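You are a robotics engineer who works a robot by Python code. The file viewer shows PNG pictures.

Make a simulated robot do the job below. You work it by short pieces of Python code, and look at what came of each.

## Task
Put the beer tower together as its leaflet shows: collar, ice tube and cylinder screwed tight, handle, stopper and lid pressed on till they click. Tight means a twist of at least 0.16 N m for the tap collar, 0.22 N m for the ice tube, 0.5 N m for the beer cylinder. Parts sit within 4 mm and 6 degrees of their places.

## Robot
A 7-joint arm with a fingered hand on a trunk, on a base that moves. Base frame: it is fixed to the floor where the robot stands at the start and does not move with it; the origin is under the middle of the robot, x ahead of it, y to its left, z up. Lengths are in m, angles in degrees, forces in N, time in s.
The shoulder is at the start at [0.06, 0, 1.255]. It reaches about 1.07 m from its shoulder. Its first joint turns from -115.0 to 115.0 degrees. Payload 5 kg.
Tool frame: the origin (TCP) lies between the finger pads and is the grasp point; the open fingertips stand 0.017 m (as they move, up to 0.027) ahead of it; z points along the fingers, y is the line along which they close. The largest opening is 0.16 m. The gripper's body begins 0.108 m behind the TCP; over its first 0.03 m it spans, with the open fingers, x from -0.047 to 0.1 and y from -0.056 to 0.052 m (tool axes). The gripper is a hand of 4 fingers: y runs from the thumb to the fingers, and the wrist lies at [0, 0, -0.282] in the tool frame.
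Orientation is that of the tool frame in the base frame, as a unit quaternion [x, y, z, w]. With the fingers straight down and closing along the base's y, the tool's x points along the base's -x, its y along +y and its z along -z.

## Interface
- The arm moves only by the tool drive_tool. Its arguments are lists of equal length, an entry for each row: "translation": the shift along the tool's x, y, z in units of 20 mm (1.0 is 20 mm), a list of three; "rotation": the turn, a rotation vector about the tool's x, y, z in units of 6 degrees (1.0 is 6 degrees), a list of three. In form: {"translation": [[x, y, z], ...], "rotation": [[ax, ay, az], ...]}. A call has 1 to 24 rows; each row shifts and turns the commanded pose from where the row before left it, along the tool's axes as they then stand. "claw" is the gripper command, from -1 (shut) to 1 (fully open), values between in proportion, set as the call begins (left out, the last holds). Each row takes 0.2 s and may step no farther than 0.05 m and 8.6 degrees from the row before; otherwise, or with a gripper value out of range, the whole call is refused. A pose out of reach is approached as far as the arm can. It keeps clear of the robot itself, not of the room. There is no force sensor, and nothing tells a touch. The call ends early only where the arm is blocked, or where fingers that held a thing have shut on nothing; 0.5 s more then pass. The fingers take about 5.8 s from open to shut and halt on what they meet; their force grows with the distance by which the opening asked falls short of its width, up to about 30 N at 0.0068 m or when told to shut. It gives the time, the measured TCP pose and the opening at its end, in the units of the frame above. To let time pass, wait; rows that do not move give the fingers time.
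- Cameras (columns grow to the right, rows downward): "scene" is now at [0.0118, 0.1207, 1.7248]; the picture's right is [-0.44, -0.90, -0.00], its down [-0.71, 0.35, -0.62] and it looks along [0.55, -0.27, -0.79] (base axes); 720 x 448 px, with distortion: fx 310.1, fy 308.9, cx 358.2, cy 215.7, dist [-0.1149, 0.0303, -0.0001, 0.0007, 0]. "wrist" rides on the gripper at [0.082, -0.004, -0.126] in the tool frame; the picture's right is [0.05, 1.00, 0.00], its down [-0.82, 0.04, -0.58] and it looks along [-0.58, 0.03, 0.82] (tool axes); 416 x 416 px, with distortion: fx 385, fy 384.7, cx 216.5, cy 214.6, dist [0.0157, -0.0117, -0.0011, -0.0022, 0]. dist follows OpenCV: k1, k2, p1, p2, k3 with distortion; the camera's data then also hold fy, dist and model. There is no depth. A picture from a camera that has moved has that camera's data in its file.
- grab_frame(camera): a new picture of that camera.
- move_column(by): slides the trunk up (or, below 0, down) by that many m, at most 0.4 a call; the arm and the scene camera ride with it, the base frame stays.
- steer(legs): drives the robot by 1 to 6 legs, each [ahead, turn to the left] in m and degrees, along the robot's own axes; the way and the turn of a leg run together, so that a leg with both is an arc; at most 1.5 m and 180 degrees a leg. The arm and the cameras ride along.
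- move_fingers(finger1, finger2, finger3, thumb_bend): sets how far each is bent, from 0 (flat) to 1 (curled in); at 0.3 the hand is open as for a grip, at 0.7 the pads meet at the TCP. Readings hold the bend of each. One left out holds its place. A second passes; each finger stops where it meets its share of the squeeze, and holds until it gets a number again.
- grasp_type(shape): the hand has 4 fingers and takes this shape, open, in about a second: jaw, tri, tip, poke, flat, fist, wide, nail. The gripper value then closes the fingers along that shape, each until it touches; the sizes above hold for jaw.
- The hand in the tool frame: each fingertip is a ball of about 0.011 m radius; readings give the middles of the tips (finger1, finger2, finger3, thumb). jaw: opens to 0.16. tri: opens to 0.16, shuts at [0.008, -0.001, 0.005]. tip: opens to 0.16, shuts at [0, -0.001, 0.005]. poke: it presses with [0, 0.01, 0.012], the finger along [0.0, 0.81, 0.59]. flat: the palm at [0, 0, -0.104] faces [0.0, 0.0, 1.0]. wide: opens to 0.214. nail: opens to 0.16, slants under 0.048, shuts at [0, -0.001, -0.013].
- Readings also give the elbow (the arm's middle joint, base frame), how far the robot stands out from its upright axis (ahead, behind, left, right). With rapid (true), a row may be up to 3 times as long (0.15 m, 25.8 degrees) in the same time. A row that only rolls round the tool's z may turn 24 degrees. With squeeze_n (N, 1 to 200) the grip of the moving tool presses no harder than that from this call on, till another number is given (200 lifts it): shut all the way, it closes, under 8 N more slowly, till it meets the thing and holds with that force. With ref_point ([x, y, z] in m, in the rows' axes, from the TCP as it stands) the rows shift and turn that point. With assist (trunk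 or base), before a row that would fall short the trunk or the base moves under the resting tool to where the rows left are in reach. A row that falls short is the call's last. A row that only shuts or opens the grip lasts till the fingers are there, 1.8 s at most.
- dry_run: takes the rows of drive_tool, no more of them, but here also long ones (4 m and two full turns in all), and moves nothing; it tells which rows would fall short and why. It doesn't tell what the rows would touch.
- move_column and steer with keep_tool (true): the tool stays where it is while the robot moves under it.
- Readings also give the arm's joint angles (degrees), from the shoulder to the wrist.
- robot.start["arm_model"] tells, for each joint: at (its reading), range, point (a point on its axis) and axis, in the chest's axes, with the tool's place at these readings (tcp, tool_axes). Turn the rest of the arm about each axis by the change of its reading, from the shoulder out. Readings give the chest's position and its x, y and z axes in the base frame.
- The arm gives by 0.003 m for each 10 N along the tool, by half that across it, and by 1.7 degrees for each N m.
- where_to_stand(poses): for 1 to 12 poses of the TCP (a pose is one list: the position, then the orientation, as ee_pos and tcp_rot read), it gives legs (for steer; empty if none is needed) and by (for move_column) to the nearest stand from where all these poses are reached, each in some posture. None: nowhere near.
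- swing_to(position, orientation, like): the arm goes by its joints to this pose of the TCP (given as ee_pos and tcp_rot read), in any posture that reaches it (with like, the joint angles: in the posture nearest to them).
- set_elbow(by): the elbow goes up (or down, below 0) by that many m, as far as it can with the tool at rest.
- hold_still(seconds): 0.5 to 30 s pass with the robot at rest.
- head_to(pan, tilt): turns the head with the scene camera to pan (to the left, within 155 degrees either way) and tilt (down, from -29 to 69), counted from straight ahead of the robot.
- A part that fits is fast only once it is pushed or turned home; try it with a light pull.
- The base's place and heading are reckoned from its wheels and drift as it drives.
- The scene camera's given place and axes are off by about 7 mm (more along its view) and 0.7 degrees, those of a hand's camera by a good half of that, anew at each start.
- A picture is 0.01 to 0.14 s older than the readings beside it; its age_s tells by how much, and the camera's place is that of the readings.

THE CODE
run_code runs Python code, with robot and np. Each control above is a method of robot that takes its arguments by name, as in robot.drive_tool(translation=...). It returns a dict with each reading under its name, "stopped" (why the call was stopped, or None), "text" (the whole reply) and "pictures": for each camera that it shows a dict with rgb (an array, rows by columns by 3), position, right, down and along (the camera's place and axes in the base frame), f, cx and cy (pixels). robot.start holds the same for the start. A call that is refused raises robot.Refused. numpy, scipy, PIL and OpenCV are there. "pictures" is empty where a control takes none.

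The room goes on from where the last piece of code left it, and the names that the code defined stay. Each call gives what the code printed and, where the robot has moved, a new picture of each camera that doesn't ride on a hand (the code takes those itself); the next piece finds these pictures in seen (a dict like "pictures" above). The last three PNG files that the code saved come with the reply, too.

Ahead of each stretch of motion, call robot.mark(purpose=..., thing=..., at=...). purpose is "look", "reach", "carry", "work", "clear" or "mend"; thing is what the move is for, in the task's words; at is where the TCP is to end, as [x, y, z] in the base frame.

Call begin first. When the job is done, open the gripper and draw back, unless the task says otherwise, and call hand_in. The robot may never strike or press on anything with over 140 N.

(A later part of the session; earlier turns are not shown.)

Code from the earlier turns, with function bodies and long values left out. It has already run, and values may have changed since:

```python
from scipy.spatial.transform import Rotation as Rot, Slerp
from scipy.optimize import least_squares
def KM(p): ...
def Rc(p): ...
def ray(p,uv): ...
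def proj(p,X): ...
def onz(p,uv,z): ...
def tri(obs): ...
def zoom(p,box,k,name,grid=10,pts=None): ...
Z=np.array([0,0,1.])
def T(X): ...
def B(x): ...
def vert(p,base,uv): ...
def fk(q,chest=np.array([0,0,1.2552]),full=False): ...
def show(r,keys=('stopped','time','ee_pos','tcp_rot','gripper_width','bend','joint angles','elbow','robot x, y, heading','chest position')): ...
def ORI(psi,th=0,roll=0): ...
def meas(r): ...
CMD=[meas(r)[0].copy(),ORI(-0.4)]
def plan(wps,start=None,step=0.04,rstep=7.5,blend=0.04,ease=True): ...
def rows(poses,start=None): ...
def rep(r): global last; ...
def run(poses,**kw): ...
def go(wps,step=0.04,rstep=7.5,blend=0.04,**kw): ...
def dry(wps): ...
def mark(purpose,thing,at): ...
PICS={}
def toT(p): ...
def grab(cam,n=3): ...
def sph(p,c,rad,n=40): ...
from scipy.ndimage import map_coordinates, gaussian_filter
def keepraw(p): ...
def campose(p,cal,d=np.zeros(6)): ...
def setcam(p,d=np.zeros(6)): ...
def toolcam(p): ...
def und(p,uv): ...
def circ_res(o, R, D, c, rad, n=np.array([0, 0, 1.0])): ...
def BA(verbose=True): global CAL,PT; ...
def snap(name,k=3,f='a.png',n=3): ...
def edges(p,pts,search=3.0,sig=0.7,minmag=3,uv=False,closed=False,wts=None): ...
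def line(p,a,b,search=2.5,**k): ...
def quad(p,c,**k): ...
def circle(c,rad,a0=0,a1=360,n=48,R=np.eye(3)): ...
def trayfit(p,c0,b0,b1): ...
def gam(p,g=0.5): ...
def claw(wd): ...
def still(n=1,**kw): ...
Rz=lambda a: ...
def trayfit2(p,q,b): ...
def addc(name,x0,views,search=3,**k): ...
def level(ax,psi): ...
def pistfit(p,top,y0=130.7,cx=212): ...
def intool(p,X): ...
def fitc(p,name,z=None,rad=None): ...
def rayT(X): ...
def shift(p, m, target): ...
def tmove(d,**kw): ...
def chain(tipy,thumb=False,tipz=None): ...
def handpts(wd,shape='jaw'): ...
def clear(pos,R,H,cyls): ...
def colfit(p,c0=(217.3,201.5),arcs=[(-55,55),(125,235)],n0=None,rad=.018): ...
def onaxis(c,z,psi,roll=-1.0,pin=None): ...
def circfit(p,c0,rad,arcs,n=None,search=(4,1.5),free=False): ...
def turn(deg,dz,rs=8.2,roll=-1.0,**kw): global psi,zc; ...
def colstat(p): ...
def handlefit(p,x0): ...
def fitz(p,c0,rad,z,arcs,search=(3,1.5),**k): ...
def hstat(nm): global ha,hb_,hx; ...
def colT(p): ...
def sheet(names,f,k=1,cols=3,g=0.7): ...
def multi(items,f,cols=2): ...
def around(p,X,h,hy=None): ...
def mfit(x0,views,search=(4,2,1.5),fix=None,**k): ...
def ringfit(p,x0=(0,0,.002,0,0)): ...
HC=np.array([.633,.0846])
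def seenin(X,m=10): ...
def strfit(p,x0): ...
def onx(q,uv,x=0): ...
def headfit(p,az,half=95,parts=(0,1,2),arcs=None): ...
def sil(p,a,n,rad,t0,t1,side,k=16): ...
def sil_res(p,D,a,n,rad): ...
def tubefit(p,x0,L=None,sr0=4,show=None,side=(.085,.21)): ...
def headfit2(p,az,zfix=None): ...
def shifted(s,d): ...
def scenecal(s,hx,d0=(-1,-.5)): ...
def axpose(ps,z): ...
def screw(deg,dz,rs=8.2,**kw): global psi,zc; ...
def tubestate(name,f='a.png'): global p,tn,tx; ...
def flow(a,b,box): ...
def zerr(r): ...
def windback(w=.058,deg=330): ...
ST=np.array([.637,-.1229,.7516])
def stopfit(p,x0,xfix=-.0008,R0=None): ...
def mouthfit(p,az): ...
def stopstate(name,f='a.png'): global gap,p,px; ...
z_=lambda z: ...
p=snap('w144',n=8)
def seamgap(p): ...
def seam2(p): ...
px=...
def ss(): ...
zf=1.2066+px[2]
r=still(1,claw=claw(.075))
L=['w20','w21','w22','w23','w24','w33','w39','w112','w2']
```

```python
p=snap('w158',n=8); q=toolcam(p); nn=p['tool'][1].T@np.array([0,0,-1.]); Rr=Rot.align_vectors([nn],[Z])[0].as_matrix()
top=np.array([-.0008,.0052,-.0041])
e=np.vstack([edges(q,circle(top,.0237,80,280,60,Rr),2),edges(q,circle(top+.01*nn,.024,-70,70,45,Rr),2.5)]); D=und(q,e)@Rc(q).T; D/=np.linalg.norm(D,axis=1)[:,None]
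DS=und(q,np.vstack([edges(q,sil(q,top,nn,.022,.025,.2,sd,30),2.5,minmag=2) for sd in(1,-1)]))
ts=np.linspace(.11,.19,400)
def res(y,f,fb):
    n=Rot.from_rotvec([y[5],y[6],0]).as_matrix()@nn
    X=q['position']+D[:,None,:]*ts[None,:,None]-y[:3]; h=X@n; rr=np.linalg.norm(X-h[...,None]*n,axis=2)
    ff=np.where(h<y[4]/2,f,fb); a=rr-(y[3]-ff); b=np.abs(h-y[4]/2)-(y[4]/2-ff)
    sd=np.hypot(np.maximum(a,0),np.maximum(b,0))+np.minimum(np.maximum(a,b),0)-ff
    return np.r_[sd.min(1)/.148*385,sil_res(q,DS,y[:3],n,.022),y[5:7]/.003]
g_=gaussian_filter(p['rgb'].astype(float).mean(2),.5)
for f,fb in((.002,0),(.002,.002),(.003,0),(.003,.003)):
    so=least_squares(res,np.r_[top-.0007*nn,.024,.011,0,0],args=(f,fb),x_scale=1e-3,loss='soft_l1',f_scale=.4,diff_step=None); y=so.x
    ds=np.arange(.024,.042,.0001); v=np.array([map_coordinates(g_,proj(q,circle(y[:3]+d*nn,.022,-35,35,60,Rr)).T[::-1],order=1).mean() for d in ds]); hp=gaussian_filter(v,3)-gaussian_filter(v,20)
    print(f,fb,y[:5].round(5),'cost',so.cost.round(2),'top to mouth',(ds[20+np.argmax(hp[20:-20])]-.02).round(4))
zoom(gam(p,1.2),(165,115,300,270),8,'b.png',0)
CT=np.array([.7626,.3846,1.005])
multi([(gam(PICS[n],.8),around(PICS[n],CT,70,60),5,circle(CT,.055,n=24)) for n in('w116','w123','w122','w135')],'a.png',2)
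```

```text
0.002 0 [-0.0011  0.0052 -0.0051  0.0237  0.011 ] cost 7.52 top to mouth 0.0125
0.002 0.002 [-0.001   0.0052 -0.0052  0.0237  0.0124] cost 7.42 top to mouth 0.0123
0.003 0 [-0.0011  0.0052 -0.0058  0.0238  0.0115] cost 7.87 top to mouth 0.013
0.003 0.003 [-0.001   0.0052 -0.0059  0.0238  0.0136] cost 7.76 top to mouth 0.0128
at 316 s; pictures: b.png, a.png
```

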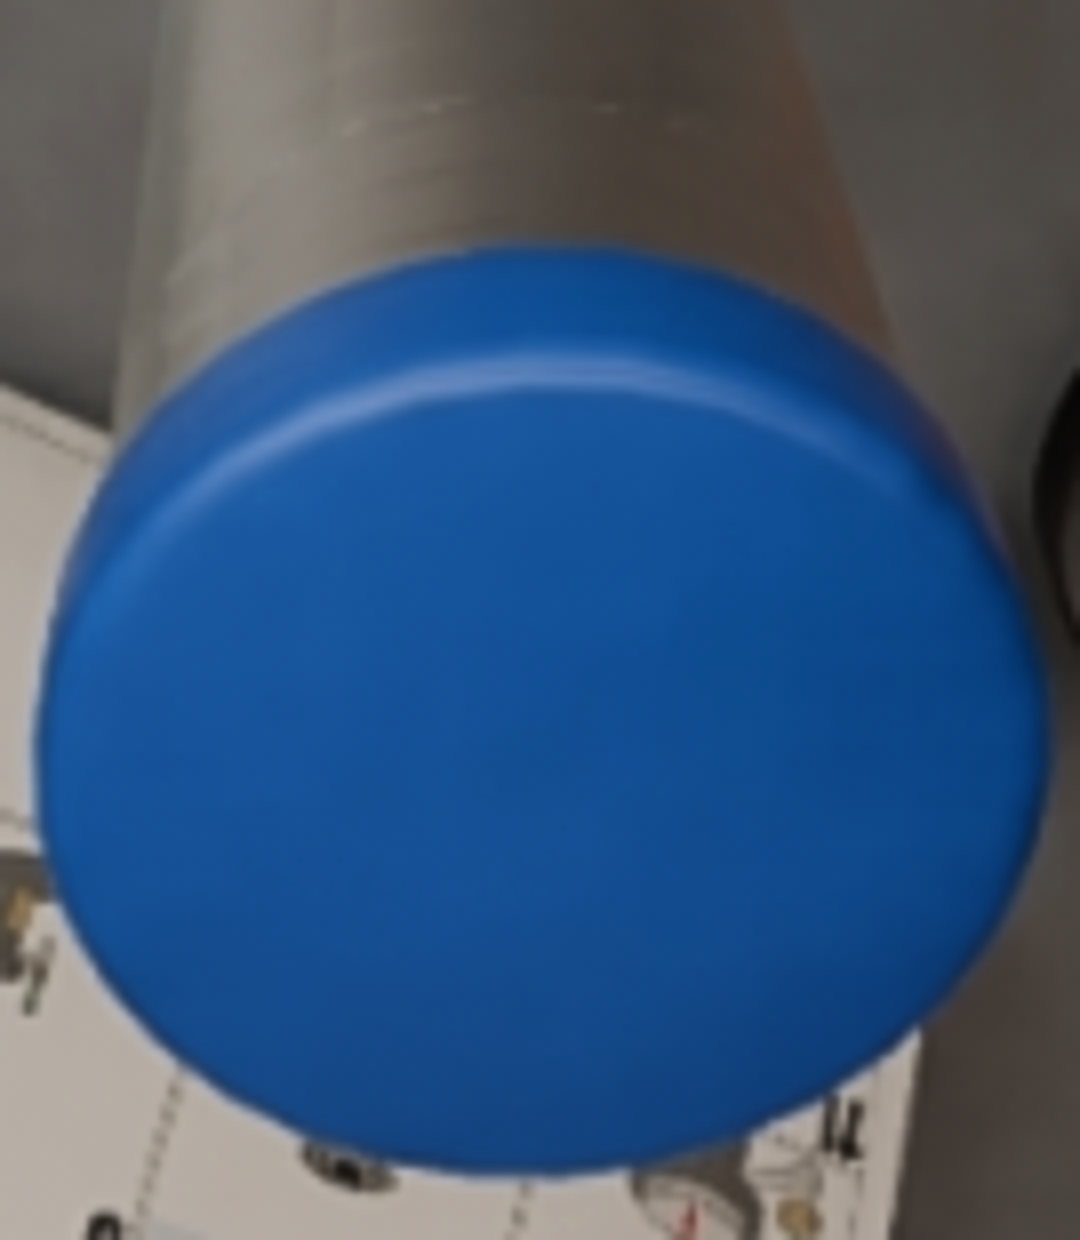

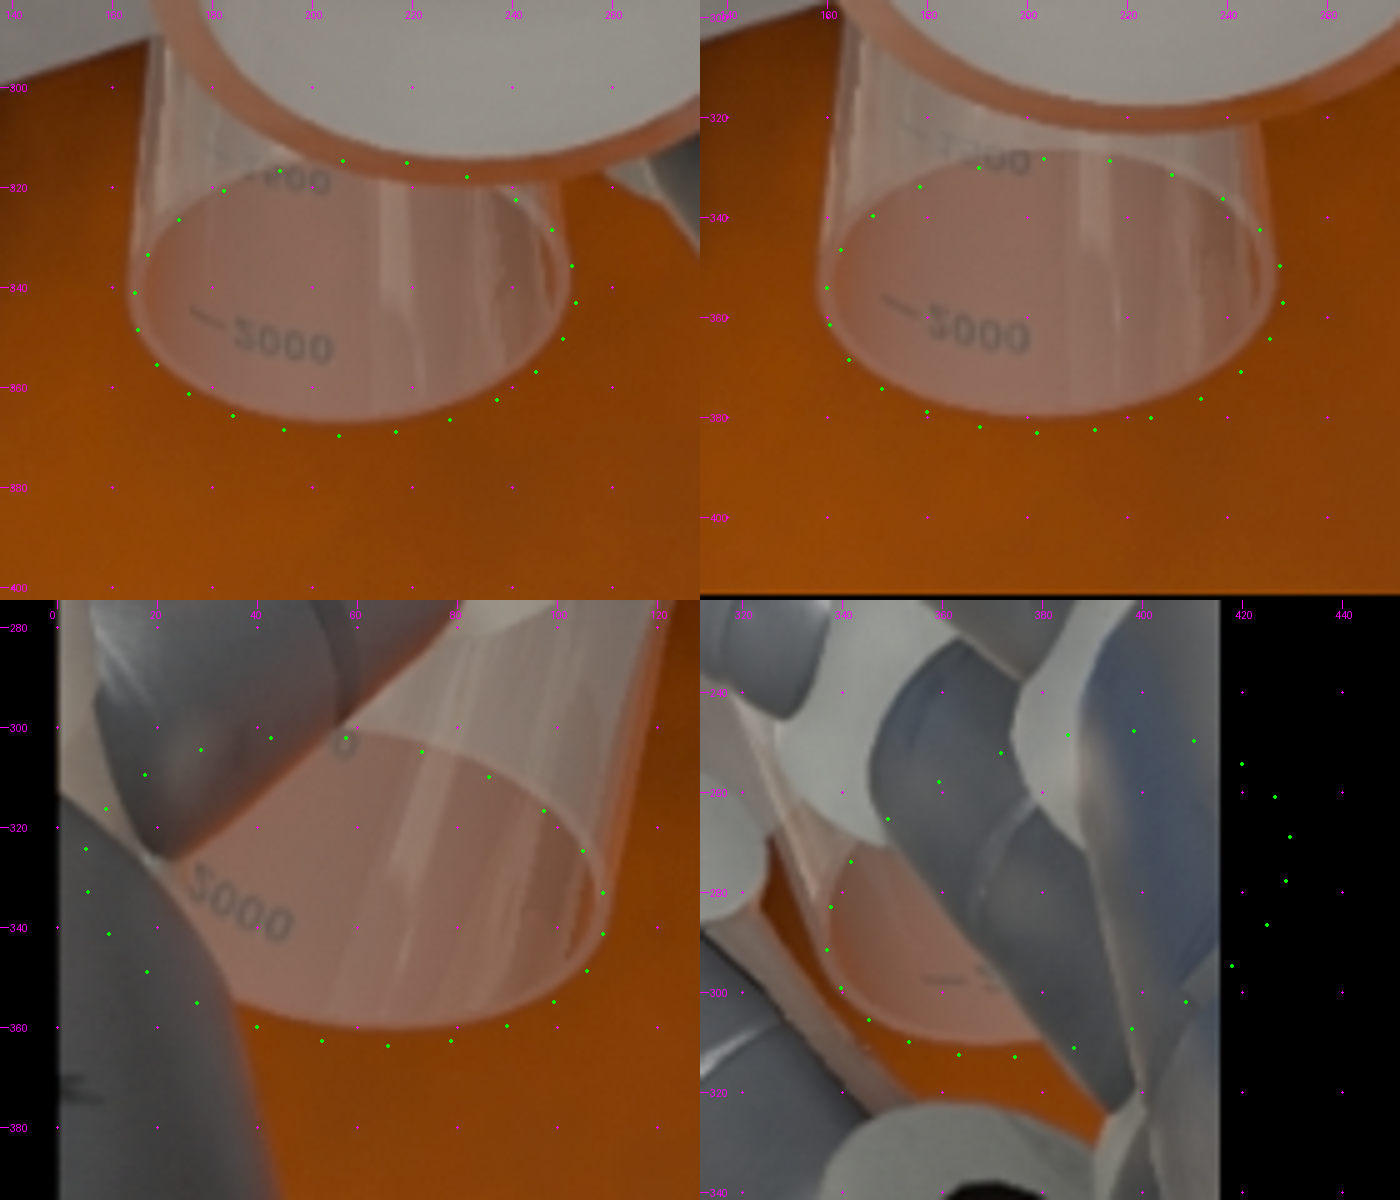

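```python
ct=mfit([.7635,.3846,1.001,.055],{'w116':[(-20,160)],'w123':[(-20,160)],'w122':[(45,150)],'w135':[(0,70)],'w125':[(-20,160)],'w2':[(30,150)]},(3,1.5))
cb=mfit([.7626,.3846,.7205,.057],{'w3':[(190,350)],'w4':[(190,350)],'w5':[(190,350)],'w6':[(190,350)],'w40':[(150,200),(270,320)],'w158':[(230,300)],'w124':[(220,290)]},(3,1.5,1.5))
for d in(.025,.035,.045,.055): 
    H=handpts(.112,'jaw'); H=H[H[:,2]<-.012]; print(d,clear(np.array([0,0,1-d]),ORI(0),H,[(0,0,.7,1,.055)]))
R=ORI(420,0,-1)
dry([(CMD[0]+[0.01,.02,.05],CMD[1]),((ct[0],ct[1],1.06),R),((ct[0],ct[1],.965),R),((.70,.25,1.3),R),((.68,.2,1.48),R),((*HC,1.48),R),((*HC,1.19),R)])
```

```text
mfit [0.7632 0.3831 1.0011 0.0556] {'w116': (36, 0.09), 'w123': (36, 0.32), 'w122': (19, 0.18), 'w135': (9, 0.31), 'w125': (36, 0.48), 'w2': (16, 0.15)}
mfit [0.7627 0.3841 0.7199 0.0574] {'w3': (32, 0.46), 'w4': (32, 0.63), 'w5': (32, 0.28), 'w6': (32, 0.28), 'w40': (20, 0.2), 'w158': (14, 0.14), 'w124': (10, 0.21)}
0.025 [-0.0048]
0.035 [-0.0048]
0.045 [-0.0048]
0.055 [-0.0048]
would fall short: row 5 (row 5: joint 7 at its end (1 is at the shoulder); short by 0.004 m and 0.0 degrees; another posture of the arm reaches the last pose; with assist the robot looks for a place from which the rows are in reach)
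fingertips at the last pose, as now bent (base frame): [[0.557, -0.167, 1.185], [0.581, -0.15, 1.184], [0.606, -0.133, 1.184], [0.638, -0.231, 1.185]]
at 316 s; pictures: scene
```

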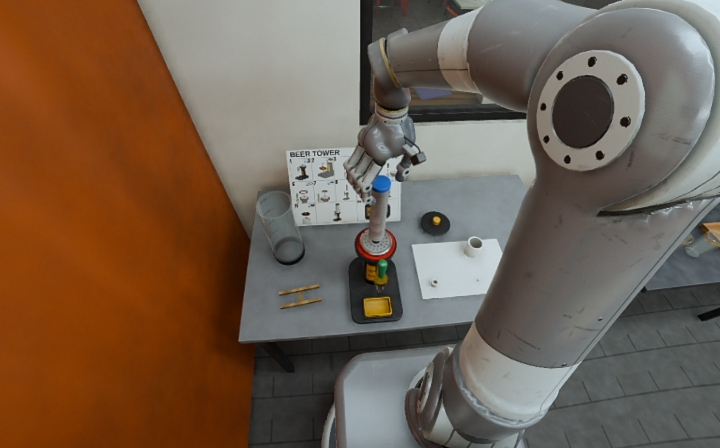

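```python
CT=np.array([.763,.3836,1.001]); R=ORI(400,0,-1)
dry([(CMD[0]+[0.01,.02,.05],CMD[1]),(CT+[0,0,.055],R),(CT-[0,0,.011],R),((.70,.25,1.3),ORI(395)),((.68,.2,1.505),ORI(385)),((*HC,1.505),ORI(380)),((*HC,1.21),ORI(422))])
mark('reach','beer cylinder',CT-[0,0,.011])
r=go([(CMD[0]+[0.012,.012,.05],CMD[1]),((.72,.25,1.21),ORI(394,0,-1)),(CT+[0,0,.055],R)],claw=claw(.135),squeeze_n=20,blend=.07); print(r['fingertips'])
p=snap('w159')
```

```text
every row is in reach
fingertips at the last pose, as now bent (base frame): [[0.556, -0.169, 1.204], [0.58, -0.151, 1.204], [0.604, -0.133, 1.203], [0.639, -0.23, 1.206]]
t 319.4 stop None pos [0.7623 0.3829 1.056 ] err mm [-0.7 -0.7  0. ] rot err [-0.37  0.02  0.18] w 0.1357 q [-13.5, 53.2, 33.0, 67.8, -49.9, 79.1, -106.5] elbow [0.4923 0.1217 1.4618] chest z 1.255
[[0.0303, 0.0778, 0.0071], [-0.0007, 0.0778, 0.0066], [-0.0296, 0.0781, 0.0075], [0.0007, -0.0802, 0.0032]]
at 319 s; pictures: scene, a.png
```

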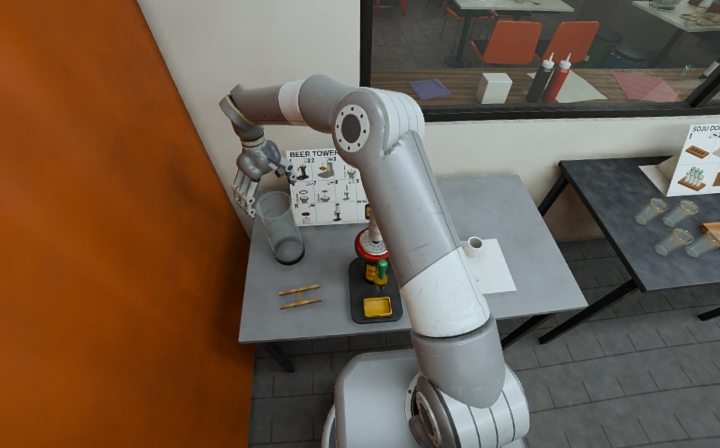

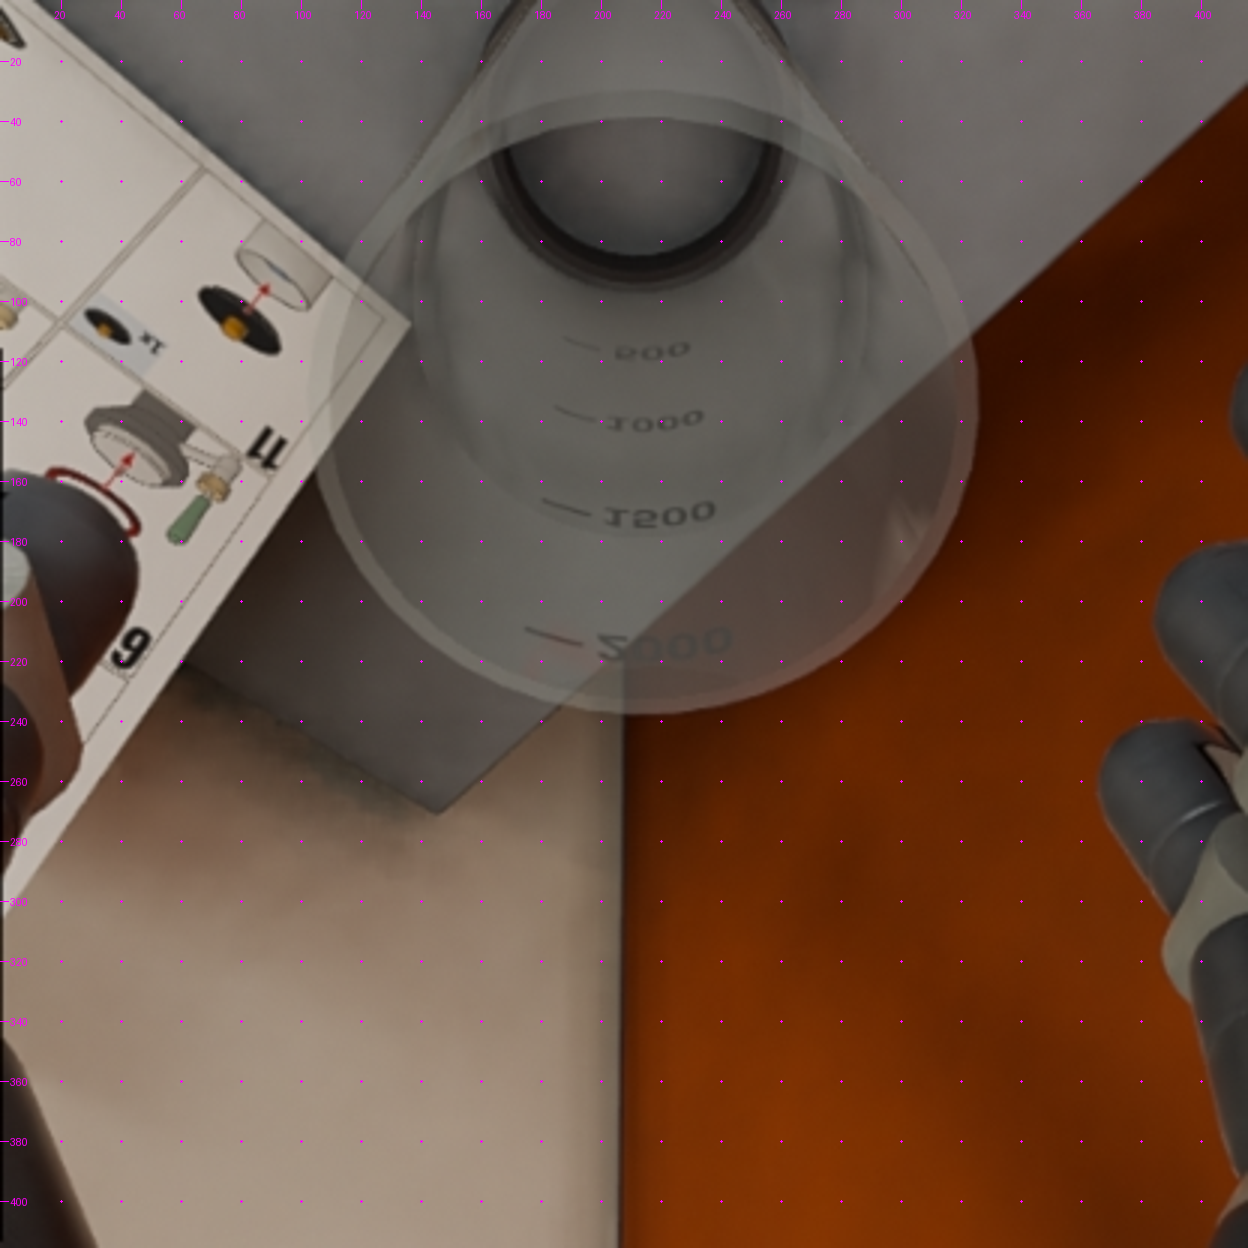

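```python
print(p['tool'][0]-CMD[0])
for rr in(.055,.0555,.056): c=circfit(p,CT,rr,[(0,360)],search=(3,1.5))
c=circfit(p,CT,.055,[(0,360)],search=(3,1.5)); fitz(p,c,.0515,c[2],[(0,360)],search=(2,1.5))
def enh(p,lo,hi): q=dict(p); q['rgb']=(np.clip((p['rgb'].astype(float)-lo)/(hi-lo),0,1)*255).astype(np.uint8); return q
multi([(enh(p,20,130),(140,0,290,120),8,None),(enh(p,20,130),(140,0,290,120),8,np.vstack([circle(c-[0,0,.28],.048,n=36),circle(c-[0,0,.26],.048,n=36),circle(c-[0,0,.26],.0575,n=36)]))],'a.png',1)
```

```text
[-0.0004 -0.0016 -0.0006]
circ [0.7646 0.3834 1.001 ] n 36 med 0.15
circ [0.7653 0.3835 1.0004] n 57 med 0.07
circ [0.7657 0.3839 0.9991] n 47 med 0.1
circ [0.7646 0.3834 1.001 ] n 36 med 0.15
fitz [0.7652 0.3832 0.0517] 59 0.11
at 319 s; pictures: a.png
```

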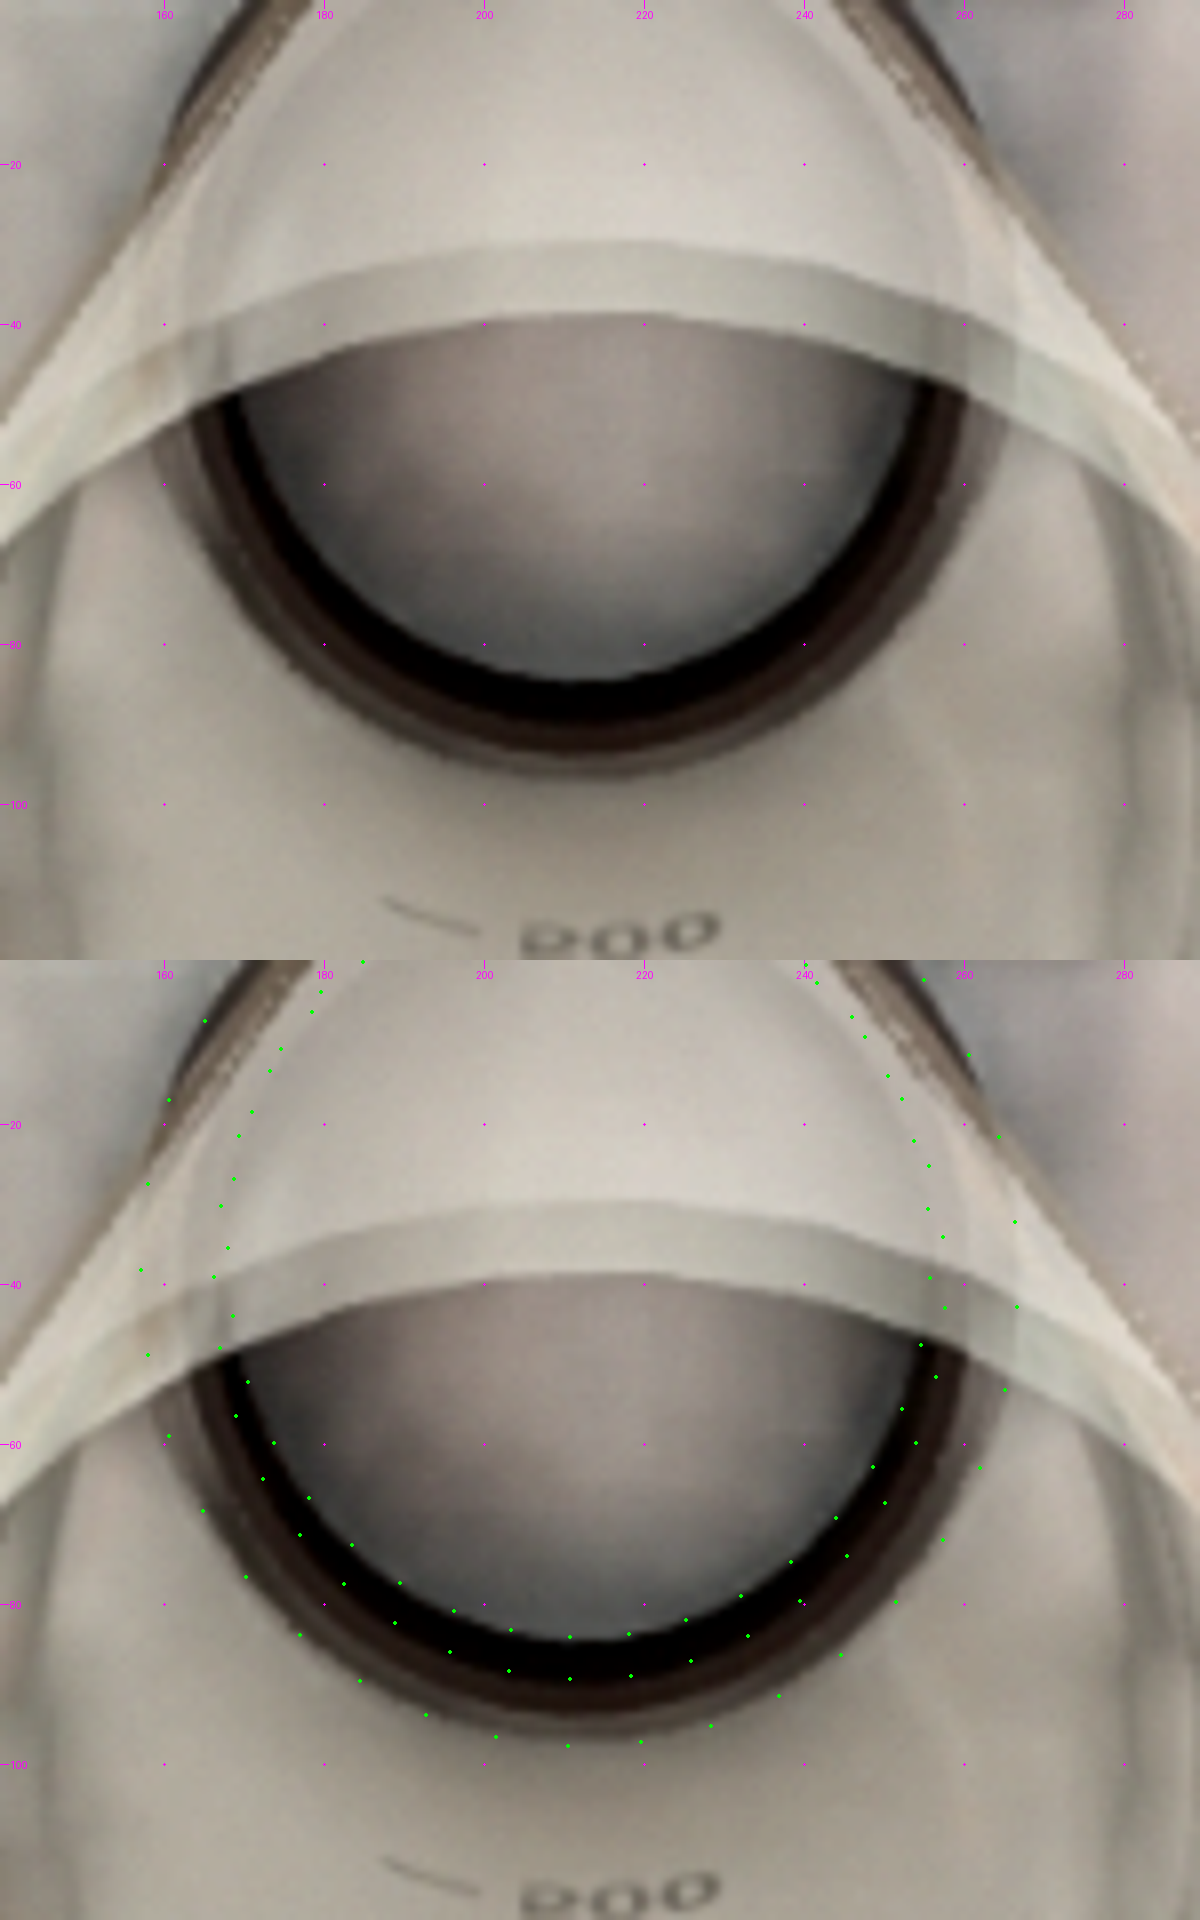

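```python
def cylfit(p,x0,sr0=4,show=None,rb=.0484):
    q=toolcam(p); x=np.array(x0,float); fr=lambda x: Rot.from_rotvec([x[3],x[4],0]).as_matrix()
    for sr in(sr0,2,1.5):
        Rr=fr(x); n=Rr[:,2]; E=[]
        for rad,L,arcs,w in((.0555,0,[(-75,55),(125,255)],None),(.052,0,[(-180,180)],None),(rb,.28,[(110,250)],1)):
            e=np.vstack([edges(q,circle(x[:3]+L*n,rad,a,b,max(4,int((b-a)/(5 if L else 10))),Rr),sr if L else min(sr,3),minmag=1.2) for a,b in arcs]); E.append((rad,L,und(q,e)))
        so=least_squares(lambda y:np.concatenate([circ_res(q['position'],Rc(q),D,y[:3]+L*fr(y)[:,2],rad,fr(y)[:,2]) for rad,L,D in E]),x,x_scale=1e-3,loss='cauchy',f_scale=.5); x=so.x
    n=fr(x)[:,2]; print('cyl top',x[:3],'tilt',np.degrees(x[3:5]),'bottom',x[:3]+.28*n,'world axis deg',np.degrees(p['tool'][1]@n)[:2].round(2),np.median(np.abs(so.fun)).round(2),[len(e[2]) for e in E])
    if show: zoom(q,(0,0,416,330),3,show,0,np.vstack([circle(x,.0555,n=36,R=fr(x)),circle(x,.052,n=36,R=fr(x)),circle(x[:3]+.28*n,rb,n=24,R=fr(x))]))
    return x,n
c=np.array([.7653,.3835,1.0004]); cx,cn=cylfit(p,np.r_[intool(p,c),np.radians([1.2,0.2])],2.5)
cs=CMD[0]+CMD[1]@cx[:3]; print(cs)
g=cs-[0,0,.016]-R@np.array([-.001,.0003,.005])
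mark('reach','beer cylinder',g)
r=go([(g,R)],step=.022,claw=claw(.128))
r=still(1,claw=claw(.07),squeeze_n=20); print(r['fingertips'])
p=snap('w160',f='b.png'); cx,cn=cylfit(p,np.r_[-.001,.0006,-.011,cx[3:]],show='b.png')
mark('carry','beer cylinder',(HC[0],HC[1],1.225))
r=go([(CMD[0]+[0,0,.03],CMD[1])],step=.012); print(r['fingertips'])
p=snap('w161'); cx,cn=cylfit(p,cx,show='a.png')
```

```text
cyl top [-0.0034 -0.0016  0.0551] tilt [ 0.8187 -0.0931] bottom [-0.0039 -0.0056  0.3351] world axis deg [-0.13 -0.06] 0.11 [26, 36, 28]
[0.7661 0.3853 1.0008]
t 320.8 stop None pos [0.7639 0.3842 0.989 ] err mm [-1.6 -0.1 -0.8] rot err [-0.37  0.02  0.06] w 0.127 q [-14.1, 58.5, 31.7, 68.3, -49.9, 72.4, -103.2] elbow [0.51   0.1301 1.4282] chest z 1.255
t 322.3 stop None pos [0.7639 0.3847 0.9887] err mm [-1.6  0.3 -1.1] rot err [-0.37  0.02  0.18] w 0.0947 q [-14.1, 58.5, 31.7, 68.2, -49.9, 72.4, -103.2] elbow [0.51   0.1301 1.4282] chest z 1.255
[[0.0305, 0.0535, 0.0063], [0.0001, 0.0622, 0.0062], [-0.0301, 0.0538, 0.0069], [0.0, -0.067, 0.0044]]
cyl top [-0.0001 -0.0011 -0.0121] tilt [ 0.6058 -0.062 ] bottom [-0.0004 -0.004   0.2679] world axis deg [-0.31  0.03] 0.15 [21, 28, 28]
t 323.3 stop None pos [0.7639 0.3842 1.0176] err mm [-1.6 -0.1 -2.2] rot err [-0.21 -0.02  0.18] w 0.0933 q [-13.9, 56.1, 32.0, 67.9, -49.5, 75.3, -104.9] elbow [0.5025 0.1274 1.4436] chest z 1.255
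[[0.0307, 0.0527, 0.0059], [0.0002, 0.0609, 0.0072], [-0.0294, 0.0521, 0.0062], [0.0005, -0.068, 0.0051]]
cyl top [ 0.0004 -0.0023 -0.0124] tilt [ 0.9369 -0.1715] bottom [-0.0004 -0.0069  0.2676] world axis deg [-0.01 -0.08] 0.13 [24, 33, 28]
at 323 s; pictures: scene, b.png, a.png
```

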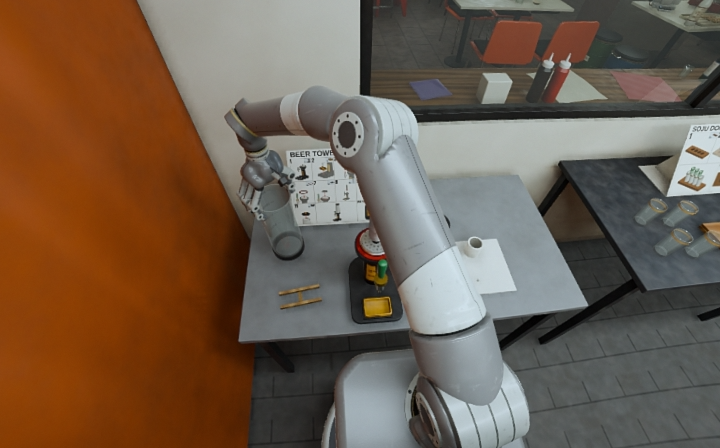

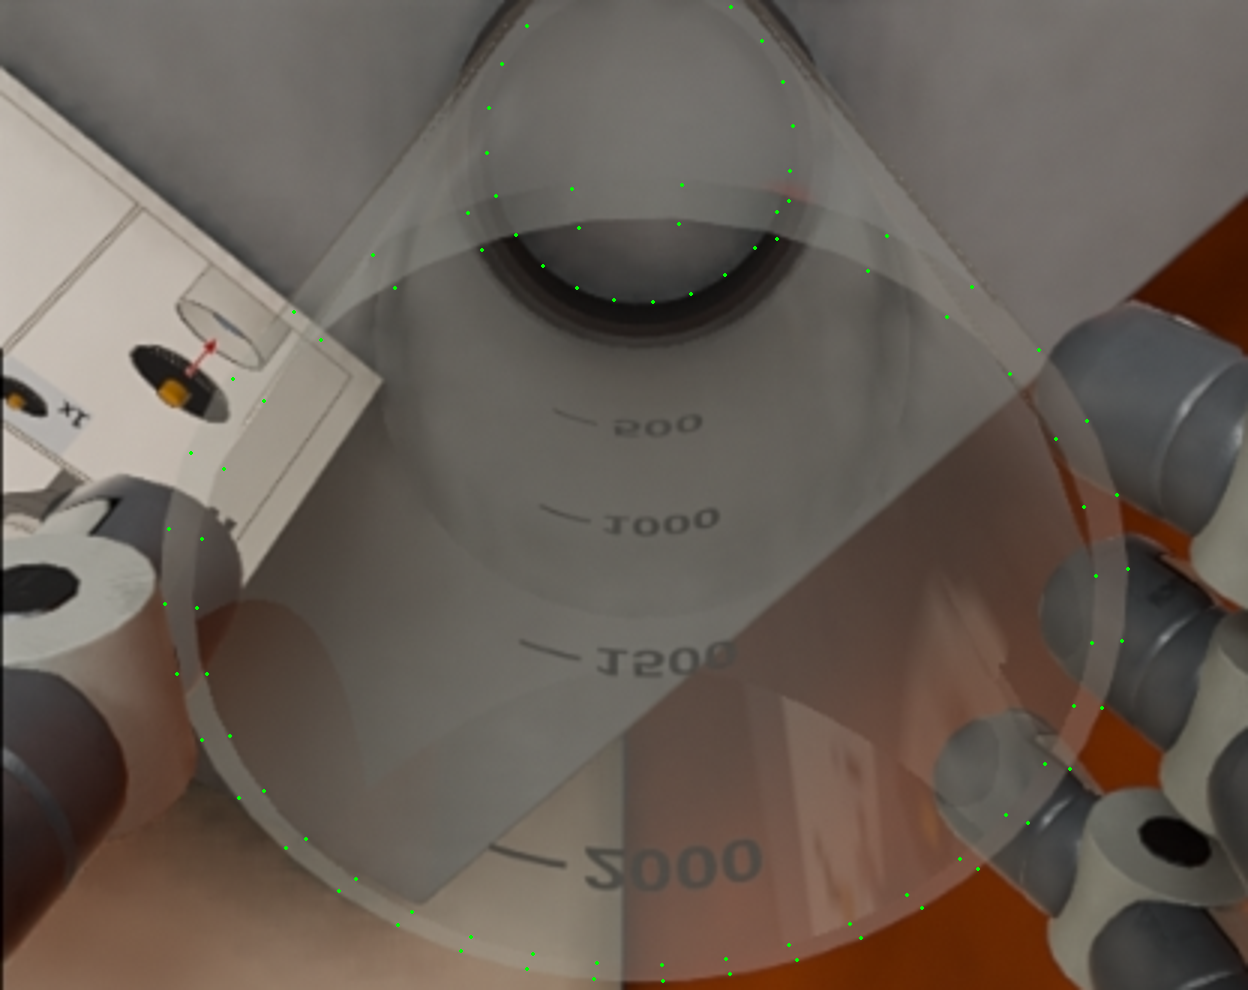

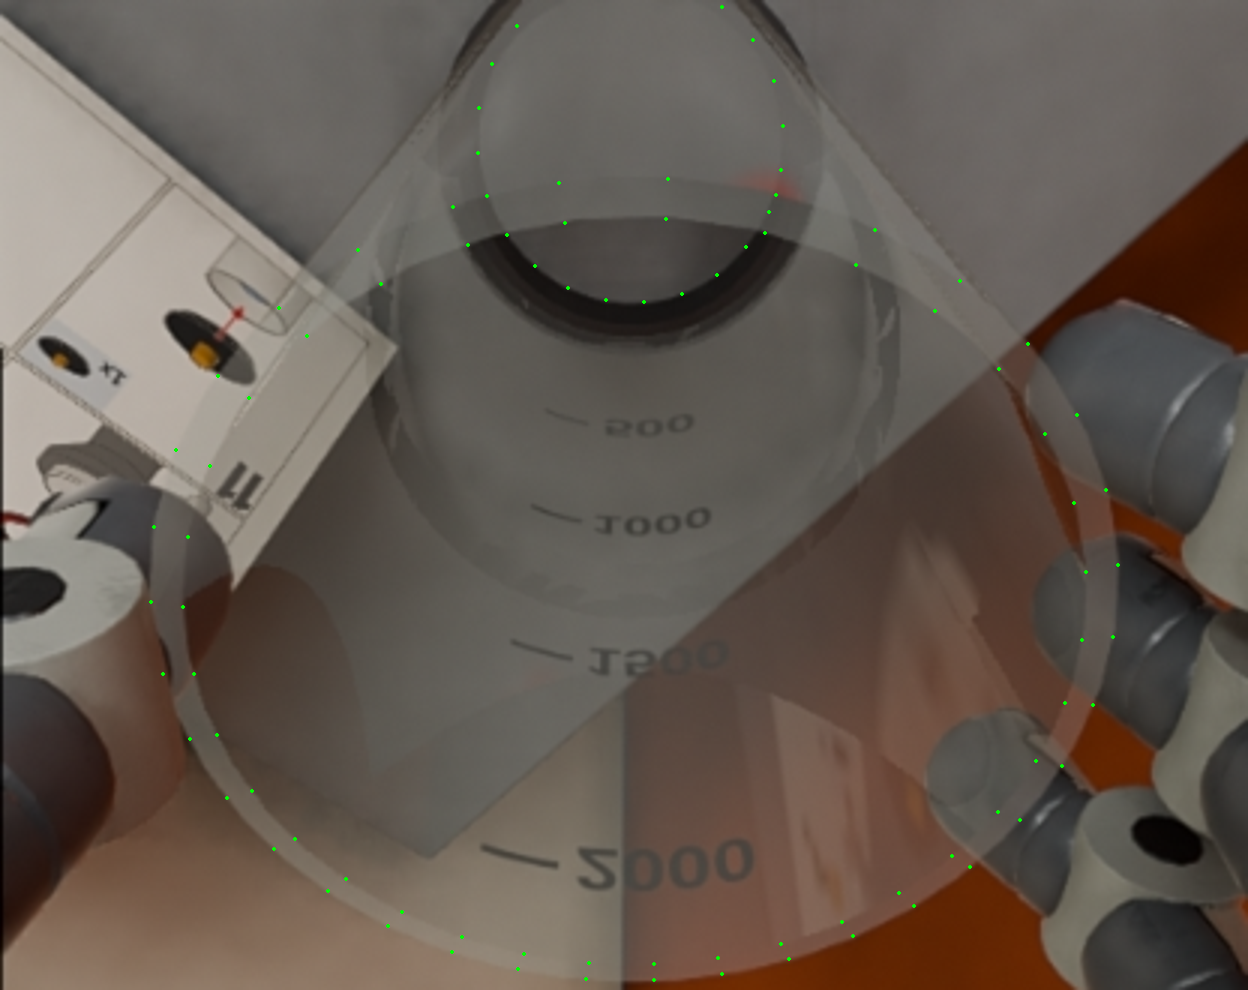

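```python
cbt=cx[:3]+.28*cn
def cpose(b,ps): R=level(cn,ps); return np.array(b)-R@cbt,R
wps=[cpose((.715,.27,1.20),390),cpose((.67,.17,1.262),385),cpose((*HC,1.255),381),cpose((*HC,1.228),381)]
ps=plan(wps,step=.008,blend=.07); B_=np.array([a+b@cbt for a,b in ps]); dr=np.hypot(*(B_[:,:2]-HC).T); 
print(np.hypot(np.maximum(dr-.082,0),np.maximum(B_[:,2]-1.208,0)).min())
dry(wps)
ps=plan(wps,step=.038,blend=.07); print(len(ps))
r=run(ps); print(r['fingertips'])
p=snap('w162'); cx,cn=cylfit(p,cx,show='a.png'); tp,tR=p['tool']; print(tp+tR@(cx[:3]+.28*cn))
```

```text
0.019999999999999796
every row is in reach
fingertips at the last pose, as now bent (base frame): [[0.584, -0.131, 1.49], [0.614, -0.126, 1.489], [0.644, -0.137, 1.49], [0.605, -0.254, 1.491]]
20
t 327.8 stop None pos [0.6317 0.0885 1.4954] err mm [-0.8  1.5 -0.3] rot err [-0.33 -0.17 -0.13] w 0.0931 q [6.6, 8.2, 17.2, 66.6, -51.9, 134.3, -151.4] elbow [0.2695 0.0264 1.6323] chest z 1.2549
[[0.03, 0.0537, 0.0069], [0.0002, 0.0609, 0.0072], [-0.0294, 0.0521, 0.0062], [-0.0001, -0.0671, 0.004]]
cyl top [ 0.0012 -0.0025 -0.0121] tilt [ 0.6484 -0.2114] bottom [ 0.0002 -0.0057  0.2679] world axis deg [-0.09 -0.09] 0.13 [25, 34, 28]
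[0.6316 0.0851 1.2266]
at 328 s; pictures: scene, a.png
```

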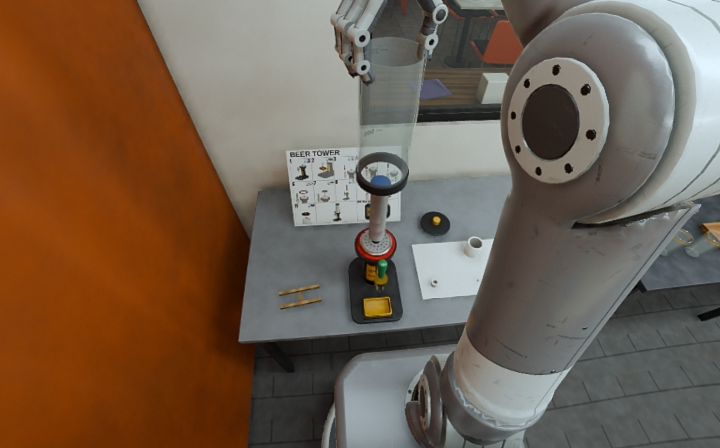

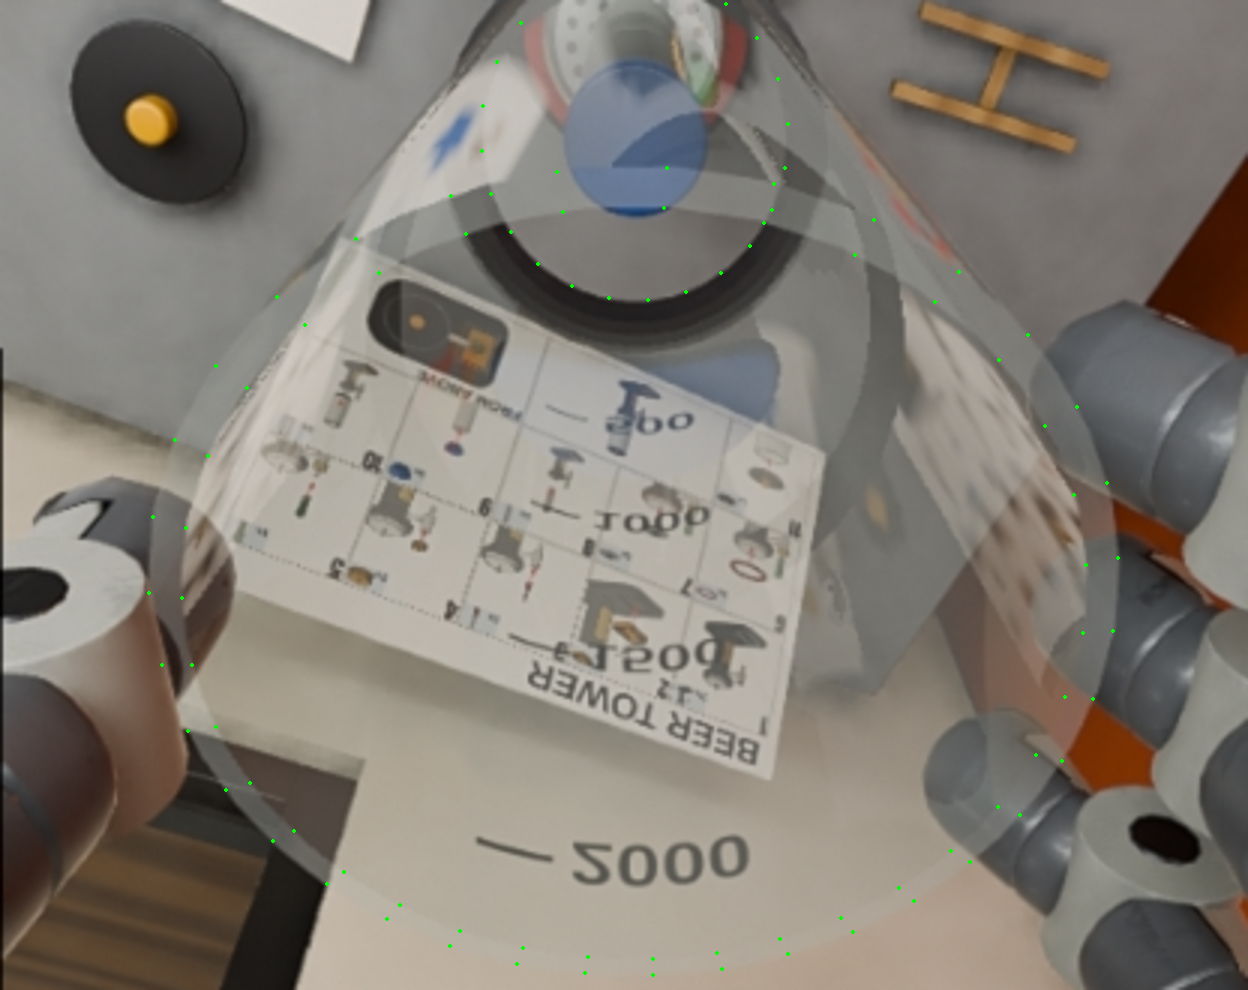

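```python
CMD[0]=(meas(r)[0]+tp)/2; CMD[1]=Rot.from_matrix([meas(r)[1],tR]).mean().as_matrix()
HC=np.array([.6333,.0848]); cbt=cx[:3]+.28*cn
r=go([cpose((*HC,.974),422)],step=.03); print(r['fingertips'],r["joints allow a turn about the tool's z of"])
p=snap('w163'); cx,cn=cylfit(p,cx); tp,tR=p['tool']; print(tp+tR@(cx[:3]+.28*cn),tp+tR@cx[:3])
zoom(gam(p,.7),(130,0,290,130),8,'b.png',0)
s=grab('scene',8); zoom(s,(345,205,410,270),14,'c.png',0)
```

```text
t 331.0 stop None pos [0.6312 0.0886 1.2418] err mm [-0.3  1.5 -0.1] rot err [ 0.23  0.13 -0.39] w 0.0936 q [9.1, 6.7, 18.2, 105.7, -24.9, 81.2, -165.6] elbow [0.2607 0.0256 1.6364] chest z 1.2549
[[0.03, 0.0537, 0.0069], [0.0002, 0.0609, 0.0072], [-0.0294, 0.0521, 0.0062], [-0.0001, -0.0671, 0.004]] [340.0, -10.0]
cyl top [ 0.0015 -0.0024 -0.0119] tilt [ 0.4898 -0.3122] bottom [-0.0001 -0.0048  0.2681] world axis deg [-0.34  0.57] 0.23 [25, 35, 23]
[0.6309 0.0888 0.974 ] [0.6326 0.086  1.254 ]
at 331 s; pictures: scene, a.png, b.png, c.png
```

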